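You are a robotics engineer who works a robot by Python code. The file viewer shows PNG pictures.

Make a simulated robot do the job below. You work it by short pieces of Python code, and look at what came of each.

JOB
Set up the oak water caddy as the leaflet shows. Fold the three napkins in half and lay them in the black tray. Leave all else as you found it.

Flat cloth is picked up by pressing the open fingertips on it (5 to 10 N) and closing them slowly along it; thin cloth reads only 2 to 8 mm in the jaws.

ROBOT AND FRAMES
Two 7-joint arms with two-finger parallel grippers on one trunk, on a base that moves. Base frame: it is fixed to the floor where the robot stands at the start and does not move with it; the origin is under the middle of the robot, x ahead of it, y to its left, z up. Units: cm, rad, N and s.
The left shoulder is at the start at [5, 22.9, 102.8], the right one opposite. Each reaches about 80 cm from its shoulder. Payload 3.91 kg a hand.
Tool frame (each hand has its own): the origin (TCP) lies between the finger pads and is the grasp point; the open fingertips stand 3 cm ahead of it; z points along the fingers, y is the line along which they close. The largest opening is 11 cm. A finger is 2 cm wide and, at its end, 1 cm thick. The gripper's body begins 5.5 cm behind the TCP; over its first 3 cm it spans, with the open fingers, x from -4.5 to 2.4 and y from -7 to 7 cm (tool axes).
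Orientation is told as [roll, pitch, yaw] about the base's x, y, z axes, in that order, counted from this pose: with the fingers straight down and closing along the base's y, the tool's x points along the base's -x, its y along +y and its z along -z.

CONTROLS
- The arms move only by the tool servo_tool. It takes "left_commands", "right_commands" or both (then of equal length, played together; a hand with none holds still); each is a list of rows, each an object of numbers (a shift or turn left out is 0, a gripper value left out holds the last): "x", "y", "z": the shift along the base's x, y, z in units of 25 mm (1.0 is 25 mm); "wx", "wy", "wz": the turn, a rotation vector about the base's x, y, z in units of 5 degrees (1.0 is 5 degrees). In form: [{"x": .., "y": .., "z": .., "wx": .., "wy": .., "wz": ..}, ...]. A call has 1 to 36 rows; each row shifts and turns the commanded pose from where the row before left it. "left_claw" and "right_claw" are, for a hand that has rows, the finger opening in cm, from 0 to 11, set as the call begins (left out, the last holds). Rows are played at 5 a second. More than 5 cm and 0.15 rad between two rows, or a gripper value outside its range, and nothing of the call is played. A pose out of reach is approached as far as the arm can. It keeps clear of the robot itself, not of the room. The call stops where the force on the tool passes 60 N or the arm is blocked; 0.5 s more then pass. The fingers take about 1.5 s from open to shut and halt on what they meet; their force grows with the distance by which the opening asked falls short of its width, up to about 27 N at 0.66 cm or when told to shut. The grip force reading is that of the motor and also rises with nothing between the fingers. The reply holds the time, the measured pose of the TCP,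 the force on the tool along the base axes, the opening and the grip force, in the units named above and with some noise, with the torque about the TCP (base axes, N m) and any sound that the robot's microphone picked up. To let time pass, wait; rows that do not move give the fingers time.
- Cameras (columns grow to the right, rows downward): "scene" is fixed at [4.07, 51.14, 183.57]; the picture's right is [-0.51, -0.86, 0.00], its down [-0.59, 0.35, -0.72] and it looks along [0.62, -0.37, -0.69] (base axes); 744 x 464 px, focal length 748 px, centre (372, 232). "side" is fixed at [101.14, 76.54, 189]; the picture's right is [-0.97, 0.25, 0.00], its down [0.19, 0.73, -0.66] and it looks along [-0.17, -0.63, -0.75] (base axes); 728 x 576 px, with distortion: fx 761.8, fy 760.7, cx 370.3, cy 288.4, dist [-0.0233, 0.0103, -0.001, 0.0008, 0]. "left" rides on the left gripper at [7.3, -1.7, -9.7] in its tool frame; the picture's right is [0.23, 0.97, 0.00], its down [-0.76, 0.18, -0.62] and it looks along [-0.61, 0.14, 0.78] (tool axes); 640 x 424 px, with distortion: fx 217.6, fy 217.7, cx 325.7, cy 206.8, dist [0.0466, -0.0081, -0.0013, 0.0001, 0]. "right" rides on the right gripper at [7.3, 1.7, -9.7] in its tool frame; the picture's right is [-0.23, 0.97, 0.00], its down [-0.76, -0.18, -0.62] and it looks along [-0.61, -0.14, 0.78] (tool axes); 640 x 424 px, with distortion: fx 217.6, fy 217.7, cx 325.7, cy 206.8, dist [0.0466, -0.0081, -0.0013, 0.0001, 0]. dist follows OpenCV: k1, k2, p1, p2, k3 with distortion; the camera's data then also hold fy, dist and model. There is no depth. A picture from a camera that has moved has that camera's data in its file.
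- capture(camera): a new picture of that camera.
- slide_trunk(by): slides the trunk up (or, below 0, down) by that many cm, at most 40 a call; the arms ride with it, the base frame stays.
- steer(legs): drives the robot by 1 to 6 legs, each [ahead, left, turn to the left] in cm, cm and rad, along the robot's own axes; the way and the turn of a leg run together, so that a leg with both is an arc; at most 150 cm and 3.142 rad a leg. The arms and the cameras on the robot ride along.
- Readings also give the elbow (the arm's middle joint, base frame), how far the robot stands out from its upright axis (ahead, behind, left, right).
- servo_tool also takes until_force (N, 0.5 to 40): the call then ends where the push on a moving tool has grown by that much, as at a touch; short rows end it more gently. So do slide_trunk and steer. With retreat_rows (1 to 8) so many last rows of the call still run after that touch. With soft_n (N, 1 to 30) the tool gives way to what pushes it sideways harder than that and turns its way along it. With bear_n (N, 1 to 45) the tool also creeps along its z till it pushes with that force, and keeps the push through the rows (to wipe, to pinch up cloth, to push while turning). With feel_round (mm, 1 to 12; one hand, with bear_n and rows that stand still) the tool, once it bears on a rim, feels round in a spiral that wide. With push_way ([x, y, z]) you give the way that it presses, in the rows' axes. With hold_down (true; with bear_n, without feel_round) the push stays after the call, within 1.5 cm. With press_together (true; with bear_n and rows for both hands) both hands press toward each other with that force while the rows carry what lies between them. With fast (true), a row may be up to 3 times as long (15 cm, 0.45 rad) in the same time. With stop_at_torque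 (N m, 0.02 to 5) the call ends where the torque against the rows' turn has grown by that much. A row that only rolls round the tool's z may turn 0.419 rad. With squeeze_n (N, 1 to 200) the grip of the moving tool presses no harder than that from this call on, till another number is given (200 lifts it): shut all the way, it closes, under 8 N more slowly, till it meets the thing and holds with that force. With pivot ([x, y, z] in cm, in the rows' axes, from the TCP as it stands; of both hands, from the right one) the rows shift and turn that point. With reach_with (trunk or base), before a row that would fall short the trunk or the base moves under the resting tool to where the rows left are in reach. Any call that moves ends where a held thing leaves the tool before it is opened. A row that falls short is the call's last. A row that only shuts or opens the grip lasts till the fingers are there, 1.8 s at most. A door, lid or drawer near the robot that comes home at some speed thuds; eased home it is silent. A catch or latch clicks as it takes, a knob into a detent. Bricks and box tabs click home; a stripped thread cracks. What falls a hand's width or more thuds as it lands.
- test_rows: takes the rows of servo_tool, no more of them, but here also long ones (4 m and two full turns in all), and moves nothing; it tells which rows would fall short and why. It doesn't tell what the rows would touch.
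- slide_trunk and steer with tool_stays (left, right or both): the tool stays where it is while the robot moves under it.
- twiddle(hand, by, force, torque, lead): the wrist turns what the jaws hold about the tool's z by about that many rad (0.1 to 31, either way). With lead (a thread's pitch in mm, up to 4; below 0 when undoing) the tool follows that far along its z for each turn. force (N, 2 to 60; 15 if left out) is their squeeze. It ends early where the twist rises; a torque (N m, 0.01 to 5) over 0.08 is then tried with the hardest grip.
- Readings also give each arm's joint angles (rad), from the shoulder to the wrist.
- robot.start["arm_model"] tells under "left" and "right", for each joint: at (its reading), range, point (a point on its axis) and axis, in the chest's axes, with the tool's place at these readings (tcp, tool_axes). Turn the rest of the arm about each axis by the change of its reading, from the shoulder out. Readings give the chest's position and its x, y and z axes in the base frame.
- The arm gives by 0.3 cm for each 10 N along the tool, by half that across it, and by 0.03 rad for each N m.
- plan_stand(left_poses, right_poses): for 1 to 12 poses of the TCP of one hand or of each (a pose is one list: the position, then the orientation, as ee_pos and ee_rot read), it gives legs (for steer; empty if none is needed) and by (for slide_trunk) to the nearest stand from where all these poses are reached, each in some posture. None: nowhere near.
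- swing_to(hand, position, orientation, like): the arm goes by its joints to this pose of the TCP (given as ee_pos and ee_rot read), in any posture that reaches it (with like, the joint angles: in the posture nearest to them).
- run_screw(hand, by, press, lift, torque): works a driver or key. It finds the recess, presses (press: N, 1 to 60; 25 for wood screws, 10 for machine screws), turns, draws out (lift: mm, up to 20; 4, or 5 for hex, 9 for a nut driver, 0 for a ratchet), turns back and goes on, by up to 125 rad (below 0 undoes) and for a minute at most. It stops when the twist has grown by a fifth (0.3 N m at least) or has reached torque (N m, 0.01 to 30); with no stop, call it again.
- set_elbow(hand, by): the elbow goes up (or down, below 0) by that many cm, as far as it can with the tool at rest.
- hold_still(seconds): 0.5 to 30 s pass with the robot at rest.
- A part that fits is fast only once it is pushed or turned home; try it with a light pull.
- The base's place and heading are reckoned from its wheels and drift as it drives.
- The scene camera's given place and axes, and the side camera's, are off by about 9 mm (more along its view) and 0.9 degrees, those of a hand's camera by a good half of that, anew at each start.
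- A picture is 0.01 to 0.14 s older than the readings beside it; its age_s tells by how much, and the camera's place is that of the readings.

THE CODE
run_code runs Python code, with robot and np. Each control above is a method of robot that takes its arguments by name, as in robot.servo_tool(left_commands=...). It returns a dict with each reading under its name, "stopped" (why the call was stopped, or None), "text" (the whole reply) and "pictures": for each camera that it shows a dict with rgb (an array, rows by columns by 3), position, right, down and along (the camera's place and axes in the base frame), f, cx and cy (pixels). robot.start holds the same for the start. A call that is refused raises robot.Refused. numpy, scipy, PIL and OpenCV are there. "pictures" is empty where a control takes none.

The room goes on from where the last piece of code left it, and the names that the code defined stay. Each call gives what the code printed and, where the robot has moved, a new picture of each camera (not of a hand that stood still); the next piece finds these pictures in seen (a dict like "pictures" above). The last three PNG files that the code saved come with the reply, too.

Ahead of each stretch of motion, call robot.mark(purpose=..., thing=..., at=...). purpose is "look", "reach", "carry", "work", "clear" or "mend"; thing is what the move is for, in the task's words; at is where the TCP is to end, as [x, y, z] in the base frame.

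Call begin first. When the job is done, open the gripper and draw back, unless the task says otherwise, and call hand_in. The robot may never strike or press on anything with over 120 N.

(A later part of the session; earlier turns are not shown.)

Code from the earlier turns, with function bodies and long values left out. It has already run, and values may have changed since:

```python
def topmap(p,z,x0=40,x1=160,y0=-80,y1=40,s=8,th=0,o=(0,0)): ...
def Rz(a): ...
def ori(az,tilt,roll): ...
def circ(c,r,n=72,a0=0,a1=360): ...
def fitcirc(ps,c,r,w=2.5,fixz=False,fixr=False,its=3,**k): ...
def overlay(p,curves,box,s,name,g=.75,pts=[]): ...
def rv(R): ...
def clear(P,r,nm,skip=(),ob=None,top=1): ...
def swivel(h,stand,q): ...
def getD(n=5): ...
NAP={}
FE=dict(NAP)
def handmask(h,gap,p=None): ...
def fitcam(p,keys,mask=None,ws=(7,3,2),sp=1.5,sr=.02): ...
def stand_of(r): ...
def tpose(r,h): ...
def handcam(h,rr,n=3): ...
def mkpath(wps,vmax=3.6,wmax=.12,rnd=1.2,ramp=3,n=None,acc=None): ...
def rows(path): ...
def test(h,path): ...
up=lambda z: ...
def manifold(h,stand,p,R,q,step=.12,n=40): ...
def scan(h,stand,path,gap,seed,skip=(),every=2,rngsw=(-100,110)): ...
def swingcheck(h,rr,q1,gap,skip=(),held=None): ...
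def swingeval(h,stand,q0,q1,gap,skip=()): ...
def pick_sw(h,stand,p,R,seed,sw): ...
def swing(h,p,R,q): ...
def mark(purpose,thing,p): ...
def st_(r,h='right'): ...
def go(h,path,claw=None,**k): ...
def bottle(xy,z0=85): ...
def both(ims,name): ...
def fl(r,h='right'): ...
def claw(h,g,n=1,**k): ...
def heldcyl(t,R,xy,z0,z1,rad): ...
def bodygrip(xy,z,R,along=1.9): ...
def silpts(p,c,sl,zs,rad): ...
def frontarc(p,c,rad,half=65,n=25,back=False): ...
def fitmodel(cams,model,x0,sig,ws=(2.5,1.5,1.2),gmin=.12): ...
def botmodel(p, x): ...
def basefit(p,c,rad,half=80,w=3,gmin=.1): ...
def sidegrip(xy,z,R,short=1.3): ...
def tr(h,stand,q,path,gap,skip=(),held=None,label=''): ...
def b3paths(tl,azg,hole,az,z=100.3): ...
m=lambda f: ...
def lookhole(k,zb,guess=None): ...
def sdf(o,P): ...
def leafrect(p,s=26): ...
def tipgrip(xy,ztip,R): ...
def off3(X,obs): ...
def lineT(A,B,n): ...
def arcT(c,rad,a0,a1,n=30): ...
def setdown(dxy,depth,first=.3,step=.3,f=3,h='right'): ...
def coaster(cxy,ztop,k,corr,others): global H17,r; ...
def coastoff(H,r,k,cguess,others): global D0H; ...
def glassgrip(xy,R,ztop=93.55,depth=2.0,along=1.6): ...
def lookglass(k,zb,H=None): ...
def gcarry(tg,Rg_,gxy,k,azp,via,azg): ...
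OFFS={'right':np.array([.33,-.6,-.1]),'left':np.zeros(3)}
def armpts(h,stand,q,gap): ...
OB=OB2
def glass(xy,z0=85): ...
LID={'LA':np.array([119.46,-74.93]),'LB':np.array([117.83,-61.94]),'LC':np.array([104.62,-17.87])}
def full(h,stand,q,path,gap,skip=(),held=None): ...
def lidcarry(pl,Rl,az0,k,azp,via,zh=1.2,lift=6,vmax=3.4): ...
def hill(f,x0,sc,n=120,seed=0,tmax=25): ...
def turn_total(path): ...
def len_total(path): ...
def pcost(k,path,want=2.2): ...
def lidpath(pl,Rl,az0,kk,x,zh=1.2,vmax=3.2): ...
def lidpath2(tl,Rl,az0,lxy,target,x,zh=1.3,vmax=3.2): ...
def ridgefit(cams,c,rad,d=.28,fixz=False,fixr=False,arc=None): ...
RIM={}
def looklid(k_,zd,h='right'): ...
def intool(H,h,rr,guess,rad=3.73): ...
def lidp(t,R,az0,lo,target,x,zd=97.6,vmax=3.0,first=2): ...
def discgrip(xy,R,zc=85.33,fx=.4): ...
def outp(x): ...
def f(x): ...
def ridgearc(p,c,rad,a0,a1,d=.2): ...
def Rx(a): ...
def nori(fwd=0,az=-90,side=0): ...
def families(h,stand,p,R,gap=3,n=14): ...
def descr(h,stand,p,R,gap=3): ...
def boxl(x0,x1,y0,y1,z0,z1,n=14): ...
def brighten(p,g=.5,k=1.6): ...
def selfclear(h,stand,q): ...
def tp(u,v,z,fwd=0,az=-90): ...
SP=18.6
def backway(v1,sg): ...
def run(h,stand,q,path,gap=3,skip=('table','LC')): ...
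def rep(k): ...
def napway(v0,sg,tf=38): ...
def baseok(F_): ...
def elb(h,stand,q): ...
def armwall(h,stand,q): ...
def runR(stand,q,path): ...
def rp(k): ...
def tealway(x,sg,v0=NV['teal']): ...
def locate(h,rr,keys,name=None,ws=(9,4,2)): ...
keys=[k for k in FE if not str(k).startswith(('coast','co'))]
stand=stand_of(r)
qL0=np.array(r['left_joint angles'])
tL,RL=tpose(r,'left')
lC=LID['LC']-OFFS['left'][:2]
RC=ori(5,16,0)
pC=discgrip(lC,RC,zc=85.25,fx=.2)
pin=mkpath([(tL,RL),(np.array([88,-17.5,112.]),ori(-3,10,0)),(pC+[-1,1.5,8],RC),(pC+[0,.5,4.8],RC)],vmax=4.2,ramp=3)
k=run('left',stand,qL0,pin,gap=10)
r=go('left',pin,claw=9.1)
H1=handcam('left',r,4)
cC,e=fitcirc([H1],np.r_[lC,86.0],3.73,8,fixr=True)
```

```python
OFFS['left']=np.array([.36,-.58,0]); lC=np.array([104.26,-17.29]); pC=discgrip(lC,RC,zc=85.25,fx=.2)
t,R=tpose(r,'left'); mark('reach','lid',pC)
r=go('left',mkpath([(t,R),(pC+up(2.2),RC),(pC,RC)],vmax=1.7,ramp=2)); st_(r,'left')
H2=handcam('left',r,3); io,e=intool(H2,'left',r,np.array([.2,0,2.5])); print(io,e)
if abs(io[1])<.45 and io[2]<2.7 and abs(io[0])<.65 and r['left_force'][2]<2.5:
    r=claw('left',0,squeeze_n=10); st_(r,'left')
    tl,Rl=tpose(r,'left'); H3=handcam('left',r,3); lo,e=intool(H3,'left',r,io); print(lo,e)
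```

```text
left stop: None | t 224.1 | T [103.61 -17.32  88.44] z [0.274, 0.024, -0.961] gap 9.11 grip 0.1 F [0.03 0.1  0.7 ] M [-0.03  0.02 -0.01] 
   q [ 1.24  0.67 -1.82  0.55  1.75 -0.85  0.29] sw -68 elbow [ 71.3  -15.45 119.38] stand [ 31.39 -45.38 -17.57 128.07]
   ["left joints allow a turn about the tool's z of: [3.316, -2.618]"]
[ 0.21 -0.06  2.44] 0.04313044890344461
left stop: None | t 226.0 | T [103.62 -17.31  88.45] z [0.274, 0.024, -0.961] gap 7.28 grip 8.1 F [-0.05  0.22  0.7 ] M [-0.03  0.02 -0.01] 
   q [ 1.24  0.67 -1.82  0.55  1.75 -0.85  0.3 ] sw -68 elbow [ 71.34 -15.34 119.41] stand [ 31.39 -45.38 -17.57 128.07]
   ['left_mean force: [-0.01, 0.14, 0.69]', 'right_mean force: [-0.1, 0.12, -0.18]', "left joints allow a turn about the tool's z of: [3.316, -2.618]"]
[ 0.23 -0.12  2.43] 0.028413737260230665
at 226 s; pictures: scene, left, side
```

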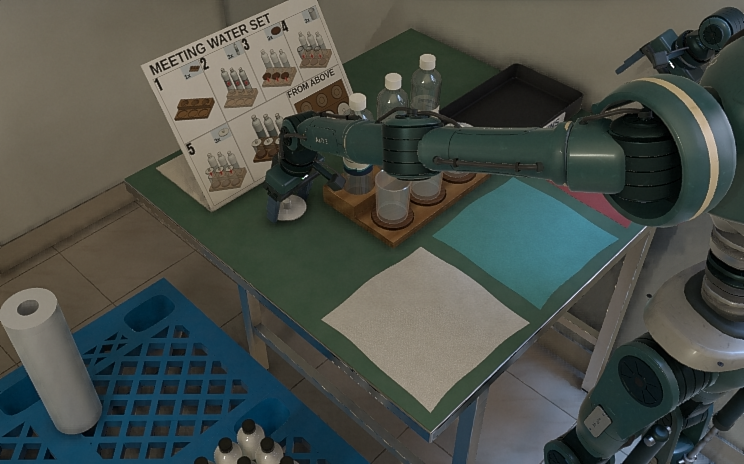

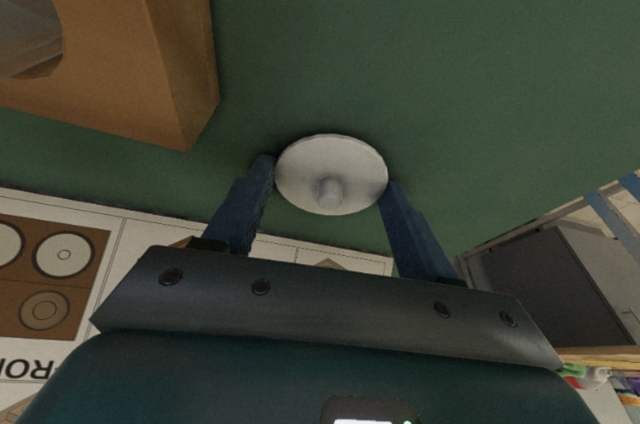

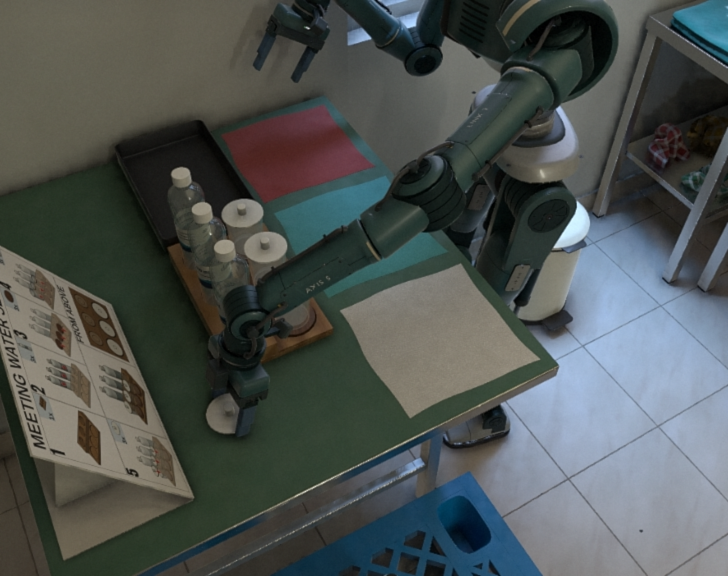

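```python
t,R=tpose(r,'left'); stand=stand_of(r); q0=np.array(r['left_joint angles']); OB['LC']=('cyl',200,200,1,0,1)
lo=np.array([.18,-.06,2.5]); held=heldcyl(t,R,(t+R@lo)[:2]+OFFS['left'][:2],85.05,86.3,3.8)
azp=-30; Rp=Rz(np.radians(azp-5))@R; ph=np.r_[RIM['L'][:2]-OFFS['left'][:2],97.6]-Rp@lo
m_=lambda a_:Rz(np.radians(a_-5))@R
pc=mkpath([(t,R),(t+[-.3,.2,.9],R),(t+[-3,1,2.6],m_(2)),(np.array([94,-16.5,96.]),m_(-8)),(np.array([87.5,-21.5,101.2]),m_(-22)),(ph+up(1.5),Rp),(ph,Rp)],vmax=2.4,ramp=6,rnd=.9)
Q=tr('left',stand,q0,pc,7.3,('table',),held)
for i,q in enumerate(Q):
    P,rad,nm=armpts('left',stand,q,7.3); P=np.r_[P,pc[i][0]+held[0]@pc[i][1].T]; print(i,pc[i][0],clear(P,np.r_[rad,held[1]],nm+['held']*len(held[1]),('table',)))
```

```text
mg 0.52 sp 0.14 20 rows; ik err 0.000 end q [ 1.61  1.13 -1.93  1.81  1.36 -1.01  0.54] sw -77 elbow [ 65.6   -3.69 127.9 ] [(1.1, 'GL', 'held', 20), (2.0, 'cadH', 'finger', 3), (2.1, 'lidM', 'held', 20), (2.5, 'B3', 'body', 0)]
0 [103.62 -17.31  88.45] (2.1, 'cadH', 'finger')
1 [103.52 -17.27  88.59] (2.1, 'cadH', 'finger')
2 [103.23 -17.15  89.02] (2.1, 'cadH', 'finger')
3 [102.65 -16.94  89.65] (2.0, 'cadH', 'finger')
4 [101.65 -16.64  90.39] (2.1, 'cadH', 'finger')
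5 [100.29 -16.39  91.32] (2.8, 'cadH', 'finger')
6 [ 98.64 -16.37  92.53] (3.2, 'B3', 'body')
7 [ 96.85 -16.42  93.87] (3.1, 'B3', 'body')
8 [ 95.06 -16.5   95.21] (3.5, 'B3', 'body')
9 [ 93.39 -17.04  96.49] (4.0, 'B3', 'body')
10 [ 91.88 -18.13  97.7 ] (3.4, 'GL', 'finger')
11 [ 90.38 -19.29  98.9 ] (2.6, 'GL', 'finger')
12 [ 88.88 -20.45 100.09] (2.0, 'GL', 'finger')
13 [ 87.71 -21.85 101.04] (2.2, 'GL', 'held')
14 [ 87.4  -23.93 101.31] (2.3, 'GL', 'held')
15 [ 87.31 -25.98 101.41] (2.4, 'GL', 'held')
16 [ 87.24 -27.61 101.44] (2.4, 'GL', 'held')
17 [ 87.2  -28.62 101.18] (2.2, 'GL', 'held')
18 [ 87.18 -28.99 100.65] (1.6, 'GL', 'held')
19 [ 87.18 -29.11 100.21] (1.2, 'GL', 'held')
20 [ 87.18 -29.14 100.05] (1.1, 'GL', 'held')
at 226 s; pictures: none, as the robot has not moved
```

```python
mark('carry','lid',ph-up(1.7))
r=go('left',pc); st_(r,'left')
H5=handcam('left',r,3); io,e=intool(H5,'left',r,lo); print(io,e)
t,R=tpose(r,'left'); print('lid told',t+R@io, t+R@lo)
if r['stopped'] is None:
    for z in [95.5,95.6,95.7]:
        xr_,e=ridgearc(H5,np.r_[RIM['L'][:2]-OFFS['left'][:2],z],3.245,85,215); print(z,xr_,xr_-RIM['L'][:2],e)
    x2,e=fitcirc([H5],np.r_[RIM['M'][:2]-OFFS['left'][:2],95.8],3.73,4,fixr=True); print('lidM',x2,x2[:2]-RIM['M'][:2],e)
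    x_,Dn,Sn=looklid('L',97.5)
    overlay(H5,[circ([*xr_,95.7],3.245,60),circ(t+R@lo+up(.2),3.7,60)],(250,85,410,225),7,'a.png',g=.6)
```

```text
left stop: None | t 230.3 | T [ 87.26 -29.06 100.07] z [0.239, -0.137, -0.961] gap 7.28 grip 8.0 F [ 0.27 -0.17  0.2 ] M [ 0.03  0.04 -0.01] 
   q [ 1.65  1.12 -1.98  1.81  1.37 -0.99  0.54] sw -75 elbow [ 65.76  -3.78 128.4 ] stand [ 31.4  -45.39 -17.57 128.03]
   ["left joints allow a turn about the tool's z of: [3.491, -2.443]"]
[ 0.2  -0.1   2.49] 0.034867350765057425
lid told [ 87.64 -29.4   97.62] [ 87.68 -29.37  97.62]
95.5 [ 87.61 -29.41] [-0.35  0.63] 0.913410811183945
95.6 [ 87.58 -29.4 ] [-0.38  0.63] 0.9101639634625489
95.7 [ 87.5 -29.4] [-0.45  0.63] 0.9087633353132645
lidM [ 87.33 -38.21  96.2    3.73] [-0.59  1.29] 0.023771851663845753
lid [ 87.87 -30.66  96.6    3.76] 0.08150619553762314 off from rim [-0.08 -0.63]
at 230 s; pictures: scene, left, side, b.png, a.png
```

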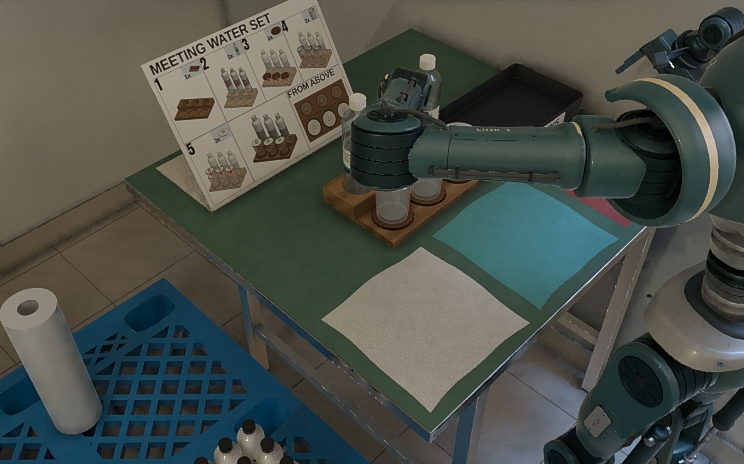

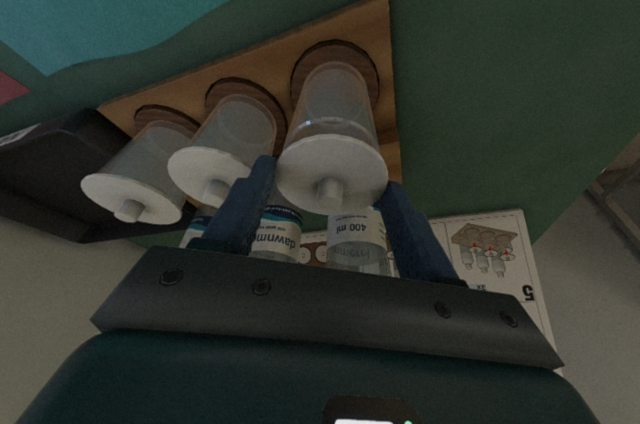

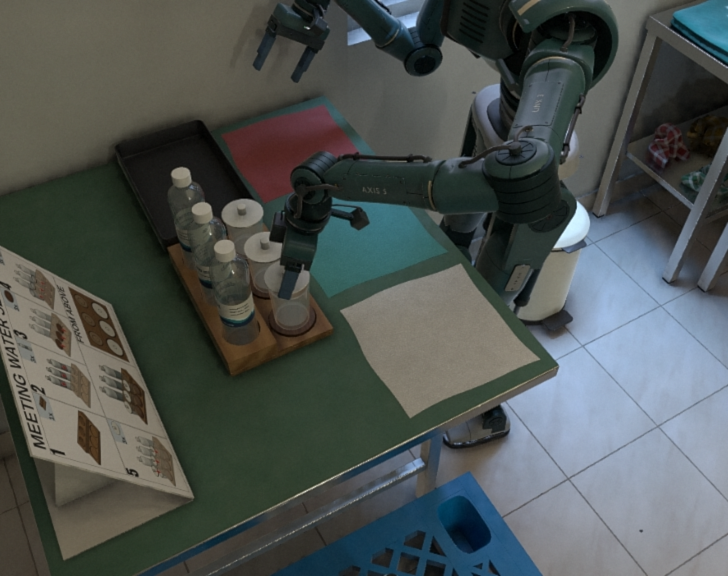

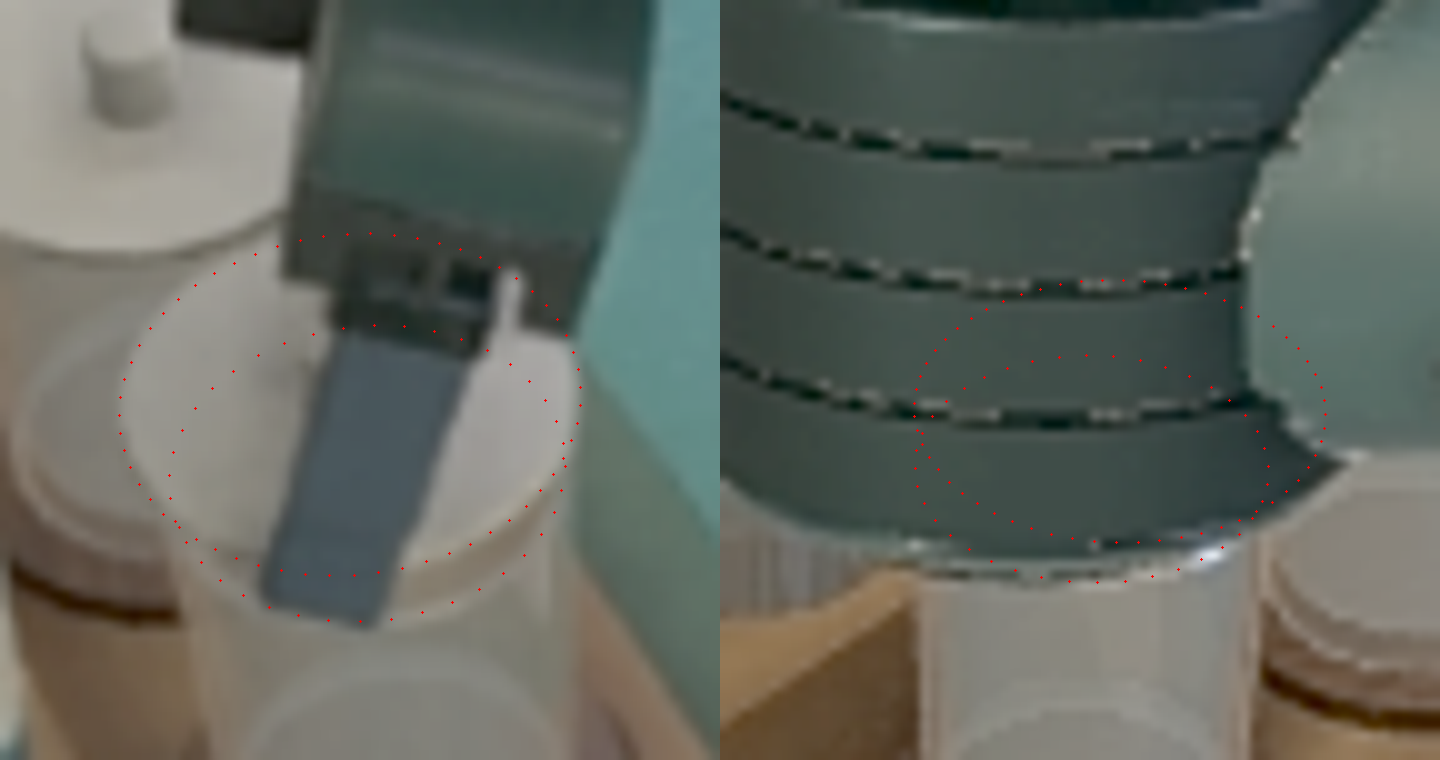

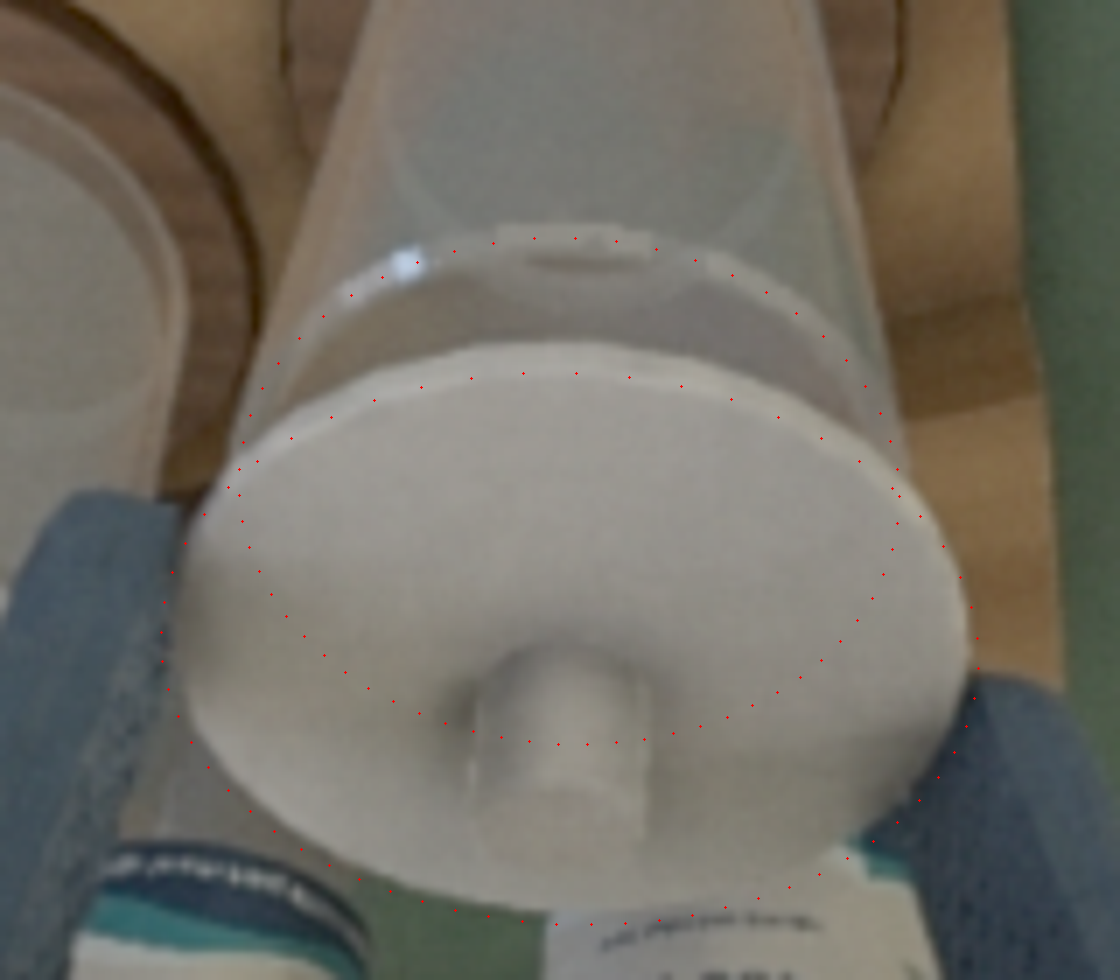

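```python
print(fitcirc([Dn],np.r_[87.95,-30,97.55],3.74,2.5,fixr=True,fixz=True)[0][:2]-RIM['L'][:2])
r=setdown([-.08,-.03],2.4,first=.45,step=.3,f=2.0,h='left')
H6=handcam('left',r,3); print(intool(H6,'left',r,lo)); t,R=tpose(r,'left'); print(t+R@lo)
```

```text
[0.08 0.02]
left stop: stopped in row 7 (left hand): the force on the tool changed by as much as was asked; the commanded pose now lies on the row's line, as far along as the tool got | t 232.3 | T [ 87.18 -29.19  98.3 ] z [0.239, -0.136, -0.961] gap 7.28 grip 8.0 F [-0.07  0.12  1.  ] M [-0.01  0.01 -0.02] 
   q [ 1.6   1.1  -1.98  1.79  1.34 -0.95  0.55] sw -74 elbow [ 66.05  -4.17 127.7 ] stand [ 31.37 -45.39 -17.57 128.03]
   ["left joints allow a turn about the tool's z of: [3.491, -2.443]"]
went down 1.769999999999996
(array([ 0.18, -0.07,  2.51]), np.float64(0.030067294954745583))
[ 87.6  -29.49  95.85]
at 232 s; pictures: scene, left, side
```

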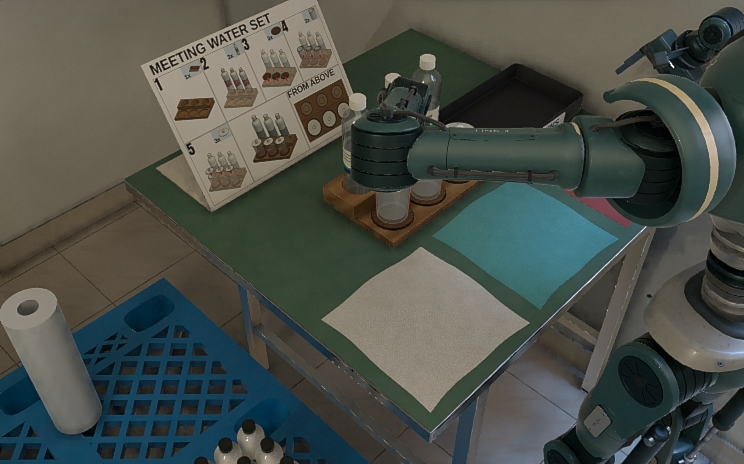

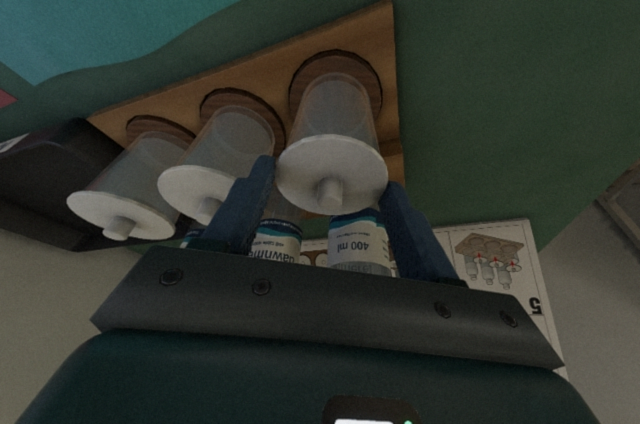

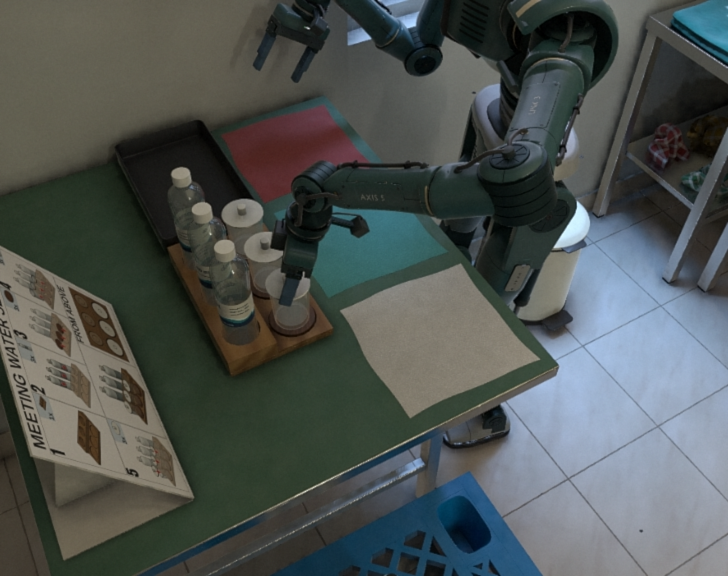

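```python
OB['lidL']=('cyl',*RIM['L'][:2],3.76,95.55,96.0); OB['knobL']=('cyl',*RIM['L'][:2],.8,96,97.7)
PIN={}
for n_,(P_,T_) in NAP.items():
    c=P_.mean(0); al=np.abs(T_[:,1])>np.abs(T_[:,0])
    far=P_[al&(P_[:,0]>c[0])]; near=P_[al&(P_[:,0]<c[0])]; le=P_[~al&(P_[:,1]>c[1])]; ri=P_[~al&(P_[:,1]<c[1])]
    far=far[far[:,1].argsort()]; near=near[near[:,1].argsort()]; le=le[le[:,0].argsort()]; ri=ri[ri[:,0].argsort()]
    vs=np.linspace(c[1]-11,c[1]+11,9); uf=np.interp(vs,far[:,1],far[:,0]); un=np.interp(vs,near[:,1],near[:,0])
    vl=np.interp(67.1,le[:,0],le[:,1]); vr=np.interp(67.1,ri[:,0],ri[:,1])
    print(n_,'z',P_[:,2].mean(),'\n v',vs,'\n far',uf,'\n near',un,'\n mid',(uf+un)/2,'\n left',le[::3,1],'right',ri[::3,1],'at mid',vl,vr)
    vc=(vl+vr)/2; PIN[n_]={h:np.array([np.interp(vc+s_*SP/2,vs,(uf+un)/2),vc+s_*SP/2]) for h,s_ in (('left',1),('right',-1))}
print(PIN)
Dn=getD(); topmap(Dn,85.1,50,84,-90,0,s=16).save('a.png')
```

```text
white z 85.02 
 v [-27.1  -24.35 -21.6  -18.85 -16.1  -13.35 -10.6   -7.85  -5.1 ] 
 far [79.41 79.47 79.79 80.25 80.46 80.36 80.11 79.95 79.94] 
 near [54.47 54.79 55.08 55.12 55.1  55.21 55.36 55.35 55.03] 
 mid [66.94 67.13 67.43 67.69 67.78 67.79 67.73 67.65 67.48] 
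 left [-3.28 -3.51 -3.56 -3.92 -4.23 -4.  ] right [-28.15 -28.31 -28.94 -29.21 -29.04 -28.89] at mid -3.7027600786140695 -29.18016471851593
teal z 85.01999999999998 
 v [-55.6  -52.85 -50.1  -47.35 -44.6  -41.85 -39.1  -36.35 -33.6 ] 
 far [79.4  79.42 79.78 80.19 80.4  80.3  80.   79.85 79.86] 
 near [54.44 54.77 55.06 55.08 55.06 55.16 55.31 55.25 54.98] 
 mid [66.92 67.1  67.42 67.64 67.73 67.73 67.65 67.55 67.42] 
 left [-31.89 -32.17 -32.1  -32.49 -32.86 -32.58] right [-56.62 -56.81 -57.37 -57.72 -57.55 -57.36] at mid -32.30689200478329 -57.685440183299654
red z 85.02000000000002 
 v [-83.78 -81.03 -78.28 -75.53 -72.78 -70.03 -67.28 -64.53 -61.78] 
 far [79.34 79.53 79.88 80.24 80.43 80.24 80.07 79.85 79.83] 
 near [54.89 54.89 54.94 55.07 55.09 55.21 55.39 55.26 54.97] 
 mid [67.12 67.21 67.41 67.66 67.76 67.73 67.73 67.56 67.4 ] 
 left [-60.23 -60.42 -60.51 -60.87 -61.2  -61.03] right [-85.35 -85.54 -86.09 -86.45 -86.24 -86.18] at mid -60.644599754583254 -86.35227349303649
{'white': {'left': array([67.61, -7.14]), 'right': array([ 67.03, -25.74])}, 'teal': {'left': array([ 67.52, -35.7 ]), 'right': array([ 67. , -54.3])}, 'red': {'left': array([ 67.54, -64.2 ]), 'right': array([ 67.15, -82.8 ])}}
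at 232 s; pictures: a.png
```

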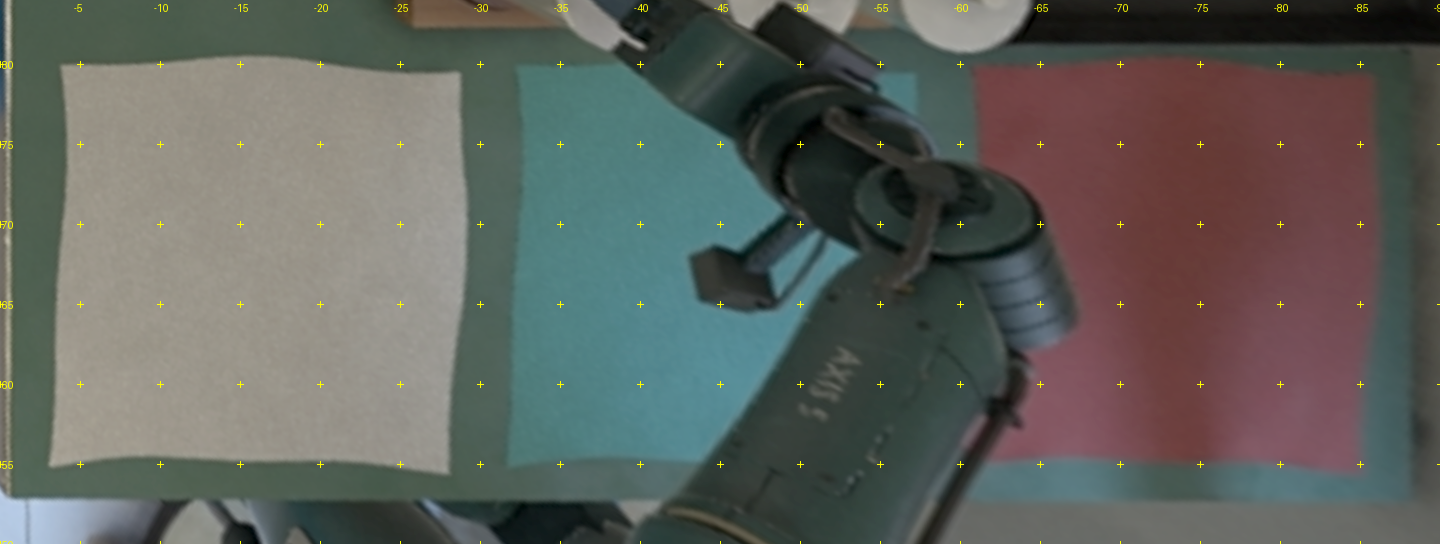

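```python
SP=18.0; NV={'red':-73.1,'teal':-44.7,'white':-16.2}; UP={'left':67.35,'right':67.15}; SG={'left':1,'right':-1}
def TPT(h,u,v,z,fwd=0,az=-90):   # true fingertip place -> told TCP pose
    p,R=tp(u,v,z,fwd,az); return (p-OFFS[h],R)
def two(wl,wr,n=None,**k):
    n=n or max(len(mkpath(wl,**k)),len(mkpath(wr,**k)))-1
    return mkpath(wl,n=n,**k),mkpath(wr,n=n,**k)
def go2(pl,pr,cl=None,cr=None,**k):
    if cl is not None: k['left_claw']=cl
    if cr is not None: k['right_claw']=cr
    return robot.servo_tool(left_commands=rows(pl),right_commands=rows(pr),**k)
def test2(pl,pr): print('test:',robot.test_rows(left_commands=rows(pl),right_commands=rows(pr))['text'])
def mutual(stand,ql,qr,gl=6,gr=6):
    A,ra,na=armpts('left',stand,ql,gl); B,rb,nb=armpts('right',stand,qr,gr); D_=np.linalg.norm(A[:,None]-B[None],axis=2)-ra[:,None]-rb[None]; i,j=np.unravel_index(D_.argmin(),D_.shape); return round(float(D_[i,j]),1),na[i],nb[j]
def sim2(rr,pl,pr,gl=6,gr=6,skip=('table',),ql=None,qr=None,stand=None):
    stand=stand or stand_of(rr); ql=np.array(rr['left_joint angles']) if ql is None else ql; qr=np.array(rr['right_joint angles']) if qr is None else qr
    kl=run('left',stand,ql,pl,gl,skip); kr=run('right',stand,qr,pr,gr,skip); print(len(pl)-1,'rows\n L',rep(kl),'\n R',rep(kr))
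    if kl and kr: print(' elbow-wall %.1f'%min(armwall('right',stand,q) for q in kr['Q']),'mutual',min(mutual(stand,a,b,gl,gr) for a,b in zip(kl['Q'],kr['Q'])),'\n ql',kl['Q'][-1],'qr',kr['Q'][-1]); return kl['Q'][-1],kr['Q'][-1]
def st2(rr):
    st_(rr,'left'); st_(rr,'right'); s_=stand_of(rr); q=np.array(rr['right_joint angles']); print('   right elbow-wall %.1f self %.1f'%(armwall('right',s_,q),selfclear('right',s_,q)))
tL,RL=tpose(r,'left'); tR,RR=tpose(r,'right')
a1L,a1R=two([(tL,RL),(tL+up(3.5),RL),(tL+[-4,-2,5],ori(-35,13,0))],[(tR,RR),TPT('right',68.4,-79.5,98.5,29)],vmax=2.6,ramp=2)
ql,qr=sim2(r,a1L,a1R,8.5,6)
hovL=TPT('left',UP['left'],NV['red']+SP/2,89.5,0); hovR=TPT('right',UP['right']+.6,NV['red']-SP/2+.5,89.5,10)
a2L,a2R=two([a1L[-1],(np.array([74,-43,101.]),ori(-60,5,0)),(hovL[0]+[0,4,3],nori(0,-85)),hovL],[a1R[-1],hovR],vmax=4,ramp=3)
ql,qr=sim2(r,a2L,a2R,8.5,6,ql=ql,qr=qr)
a3L,a3R=two([a2L[-1],TPT('left',UP['left'],NV['red']+SP/2,85.3)],[a2R[-1],TPT('right',UP['right'],NV['red']-SP/2,85.3)],vmax=1.6,ramp=2)
ql,qr=sim2(r,a3L,a3R,6,6,ql=ql,qr=qr)
test2(a1L+a2L[1:]+a3L[1:],a1R+a2R[1:]+a3R[1:])
```

```text
6 rows
 L mg 0.55 sp 0.05 cl (0.5, 'lidL', 'finger', 0) self 12.3 wall 52.6 tab 28.2 sw [-74, -77, -78] 
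 R mg 0.17 sp 0.03 cl (5.7, 'wall', 'wrist', 6) self 5.0 wall 5.7 tab 16.0 sw [170, 169, 169]
 elbow-wall 7.4 mutual (34.4, 'upper', 'upper') 
 ql [ 1.71  1.14 -1.95  1.96  1.41 -1.12  0.55] qr [ 0.2   0.17 -0.07  2.17  0.3  -1.84  1.51]
13 rows
 L mg 0.40 sp 0.13 cl (2.8, 'knobL', 'finger', 1) self 5.6 wall 21.1 tab 23.1 sw [-78, -77, -76, -77, -78] 
 R mg 0.12 sp 0.04 cl (3.6, 'wall', 'wrist', 12) self 5.2 wall 3.6 tab 14.3 sw [169, 168, 167, 166, 166]
 elbow-wall 5.8 mutual (2.4, 'body', 'cam') 
 ql [ 1.43 -0.   -1.94  1.46  1.46 -1.19  0.24] qr [ 0.27  0.19 -0.13  1.82  0.27 -1.88  1.47]
5 rows
 L mg 0.37 sp 0.03 cl (9.6, 'trayN', 'body', 5) self 5.2 wall 21.1 tab 19.2 sw [-79, -79] 
 R mg 0.11 sp 0.07 cl (3.1, 'wall', 'wrist', 4) self 5.6 wall 3.1 tab 12.8 sw [166, 165]
 elbow-wall 5.5 mutual (2.4, 'body', 'cam') 
 ql [ 1.35 -0.03 -1.99  1.37  1.42 -1.13  0.22] qr [ 0.33  0.19 -0.18  1.62  0.25 -1.9   1.46]
test: every row is in reach
at 232 s; pictures: scene, side
```

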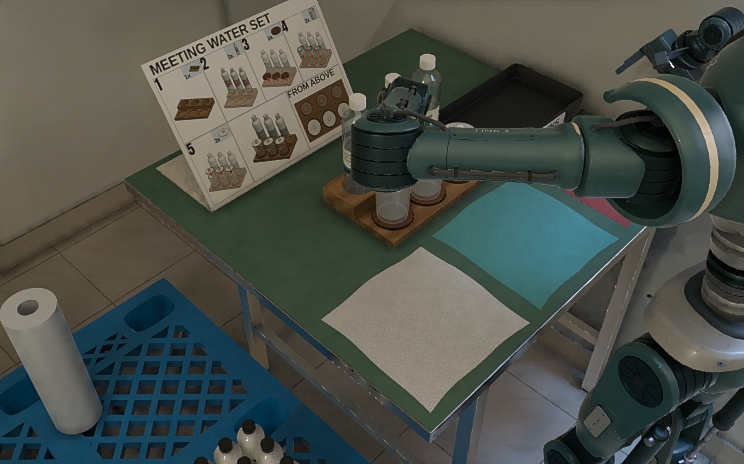

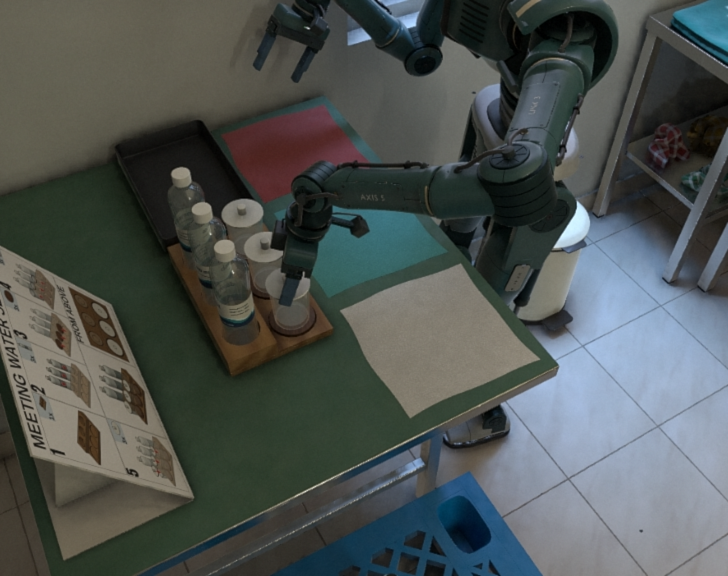

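```python
mark('clear','lid',a1L[-1][0])
r=claw('left',8.5)
r=go2(a1L,a1R,cr=6.0); st2(r)
if r['stopped'] is None and abs(swivel('right',stand_of(r),np.array(r['right_joint angles']))-169)<3.5:
    mark('reach','napkin',hovL[0]-up(4.3))
    a2L,a2R=two([tpose(r,'left'),(np.array([74,-43,101.]),ori(-60,5,0)),(hovL[0]+[0,4,3],nori(0,-85)),hovL],[tpose(r,'right'),hovR],vmax=4,ramp=3)
    r=go2(a2L,a2R,cl=6.0); st2(r)
```

```text
left stop: None | t 234.5 | T [ 83.14 -31.17 103.3 ] z [0.19, -0.13, -0.973] gap 8.5 grip 0.0 F [0.22 0.05 0.9 ] M [ 0.    0.05 -0.02] 
   q [ 1.7   1.14 -1.93  1.96  1.4  -1.13  0.56] sw -79 elbow [ 65.23  -3.35 129.1 ] stand [ 31.39 -45.38 -17.57 128.03]
   ["left joints allow a turn about the tool's z of: [3.491, -2.443]", "right joints allow a turn about the tool's z of: [0.524, -5.411]"]
right stop: None | t 234.5 | T [ 67.26 -78.5  101.44] z [0.485, -0.004, -0.875] gap 5.95 grip 0.0 F [-0.29  0.08 -0.1 ] M [-0.01 -0.04 -0.02] 
   q [ 0.2   0.17 -0.07  2.17  0.29 -1.84  1.5 ] sw 169 elbow [ 35.39 -76.    98.5 ] stand [ 31.39 -45.38 -17.57 128.03]
   ["left joints allow a turn about the tool's z of: [3.491, -2.443]", "right joints allow a turn about the tool's z of: [0.524, -5.411]"]
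   right elbow-wall 7.5 self 5.2
left stop: None | t 237.6 | T [ 67.   -63.51  92.5 ] z [0.0, 0.002, -1.0] gap 5.98 grip 0.1 F [ 0.1  -0.03  0.8 ] M [-0.01  0.03 -0.01] 
   q [ 1.42  0.   -1.94  1.45  1.46 -1.19  0.24] sw -79 elbow [ 71.67 -35.99 122.8 ] stand [ 31.39 -45.38 -17.57 128.07]
   ["left joints allow a turn about the tool's z of: [3.142, -2.793]", "right joints allow a turn about the tool's z of: [1.047, -5.236]"]
right stop: None | t 237.6 | T [ 67.54 -80.65  92.8 ] z [0.177, 0.006, -0.984] gap 5.95 grip 0.1 F [ 0.12  0.07 -0.1 ] M [-0.01  0.01 -0.01] 
   q [ 0.27  0.19 -0.12  1.83  0.27 -1.88  1.46] sw 166 elbow [ 36.99 -77.03  99.2 ] stand [ 31.39 -45.38 -17.57 128.07]
   ["left joints allow a turn about the tool's z of: [3.142, -2.793]", "right joints allow a turn about the tool's z of: [1.047, -5.236]"]
   right elbow-wall 5.9 self 5.5
at 238 s; pictures: scene, right, left, side
```

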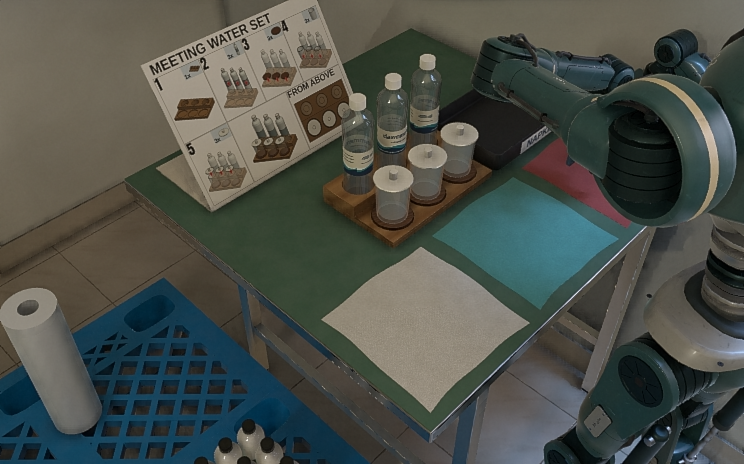

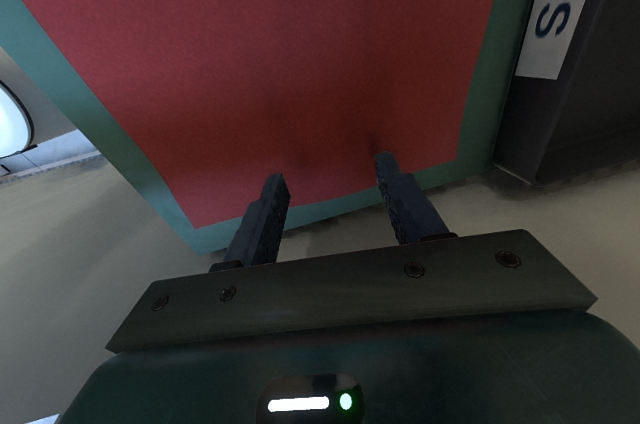

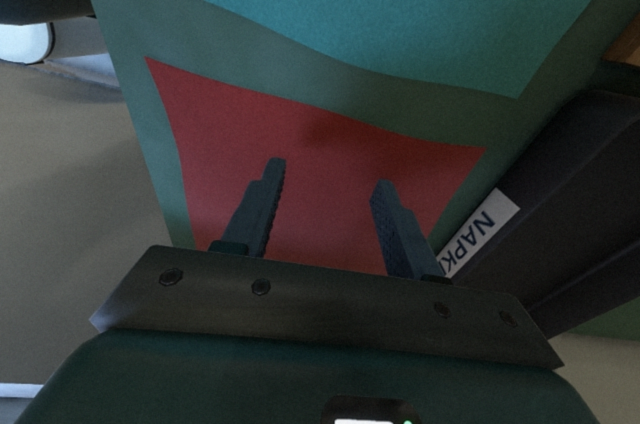

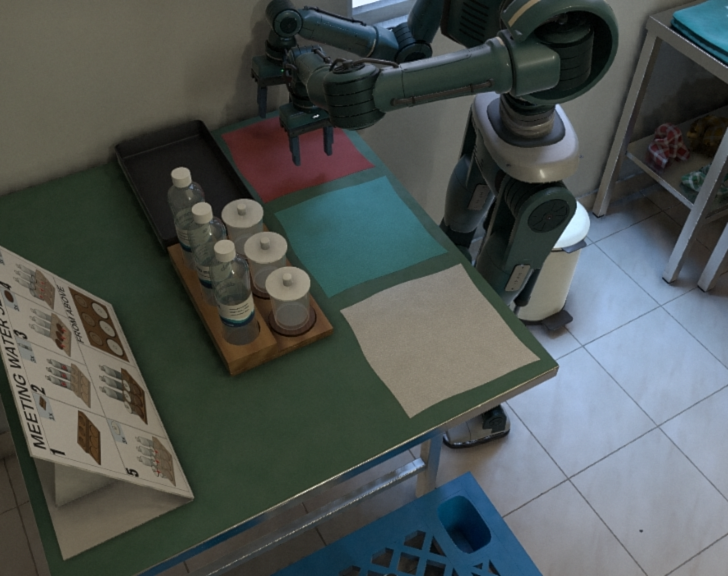

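```python
def dense(n_):
    P_,T_=NAP[n_]; return P_,T_
HL,pL_,dL,RdL=locate('left',r,['red','teal'],'a.png',ws=(10,4,2)); HR,pR_,dR_,RdR=locate('right',r,['red'],'b.png',ws=(10,4,2))
both([topmap(HL,85.05,50,84,-92,-50,s=20),topmap(HR,85.05,50,84,-92,-50,s=20)],'c.png')
```

```text
left n 43 res 0.55 true-told TCP [ 0.25 -0.43 -0.17] at table [ 0.35 -0.44 -0.17] rot deg [-0.09 -0.74 -0.8 ]
right n 18 res 0.14 true-told TCP [-0.31 -0.08  0.33] at table [-0.31 -0.23  0.33] rot deg [-1.12  0.02  0.19]
at 238 s; pictures: a.png, b.png, c.png
```

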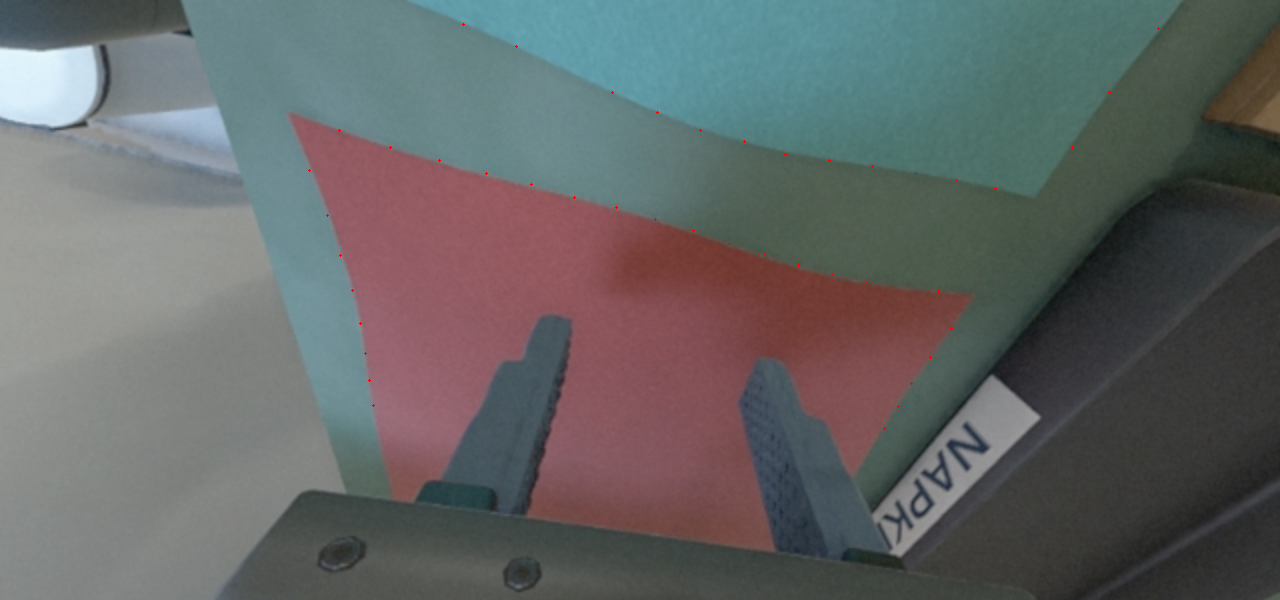

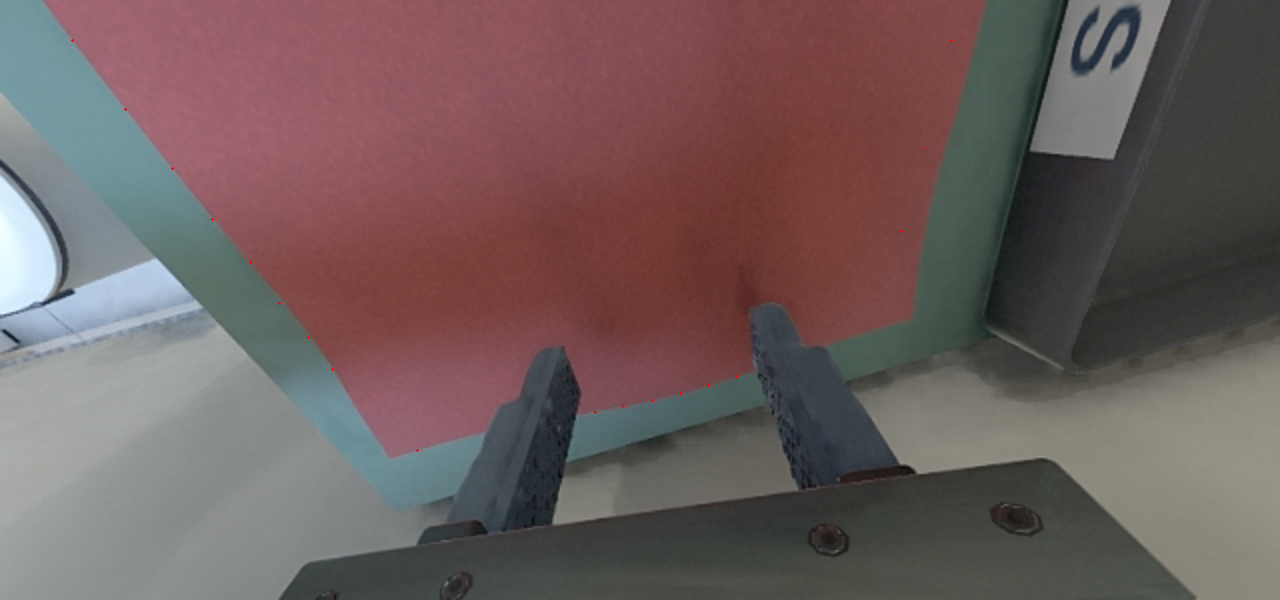

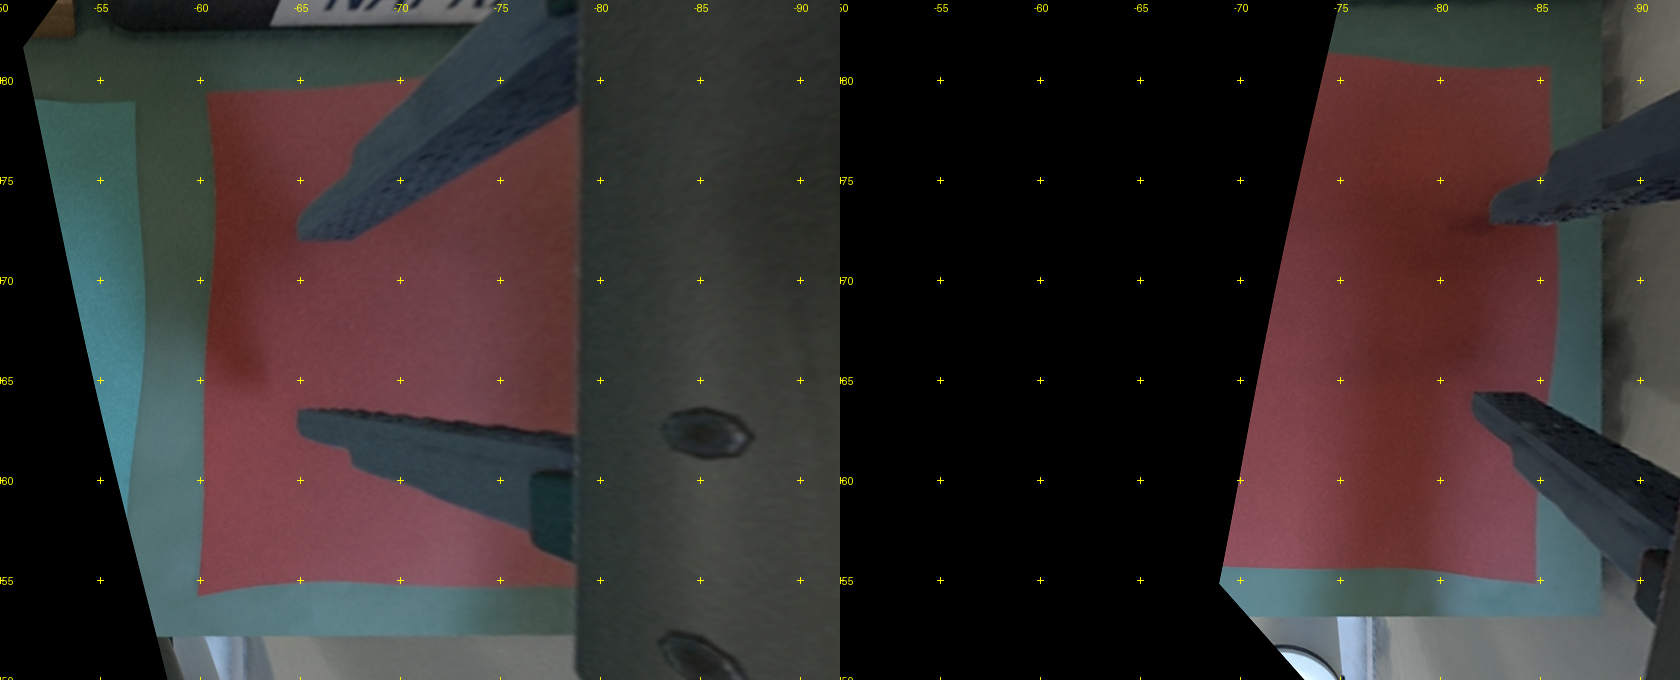

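```python
def densify(P_,T_):
    out=[];tt=[]
    for i in range(len(P_)):
        for s_ in (-.5,0,.5): out.append(P_[i]+s_*T_[i]/np.linalg.norm(T_[i])); tt.append(T_[i])
    return np.array(out),np.array(tt)
for n_ in NAP: FE[n_+'D']=densify(*NAP[n_])
def locate(h,rr,keys,name=None,ws=(8,4,2.5),d0=None):
    H=handcam(h,rr,3); H0=dict(H); H0['position']=H['position']+(OFFS[h] if d0 is None else d0)
    p2,d,(P_,e_,n_),res=fitcam(H0,keys,handmask(h,rr[h+'_finger_gap']),ws=ws,sr=.008)
    t,R=tpose(rr,h); M1=np.array([H[k] for k in('right','down','along')]); M2=np.array([p2[k] for k in('right','down','along')]); dR=M2.T@M1
    tip=t+3*R[:,2]; tt=p2['position']+dR@(tip-H['position'])
    print(h,'n',len(P_),'res %.2f'%res,'true-told tips',tt-tip,'rot deg',np.degrees(rv(dR)))
    if name: overlay(p2,[P_],(0,0,640,300),2,name,g=.6)
    return H,p2,tt-tip,dR
HL,pL_,dL,RdL=locate('left',r,['redD','tealD'],'a.png'); HR,pR_,dR_,RdR=locate('right',r,['redD'],'b.png',d0=np.array([-.7,-.9,-.5]))
```

```text
left n 137 res 0.62 true-told tips [ 0.29 -0.45 -0.16] rot deg [ 0.15 -0.68 -0.76]
right n 61 res 0.24 true-told tips [-0.69 -0.78 -0.38] rot deg [ 0.08  1.11 -1.41]
at 238 s; pictures: a.png, b.png
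```

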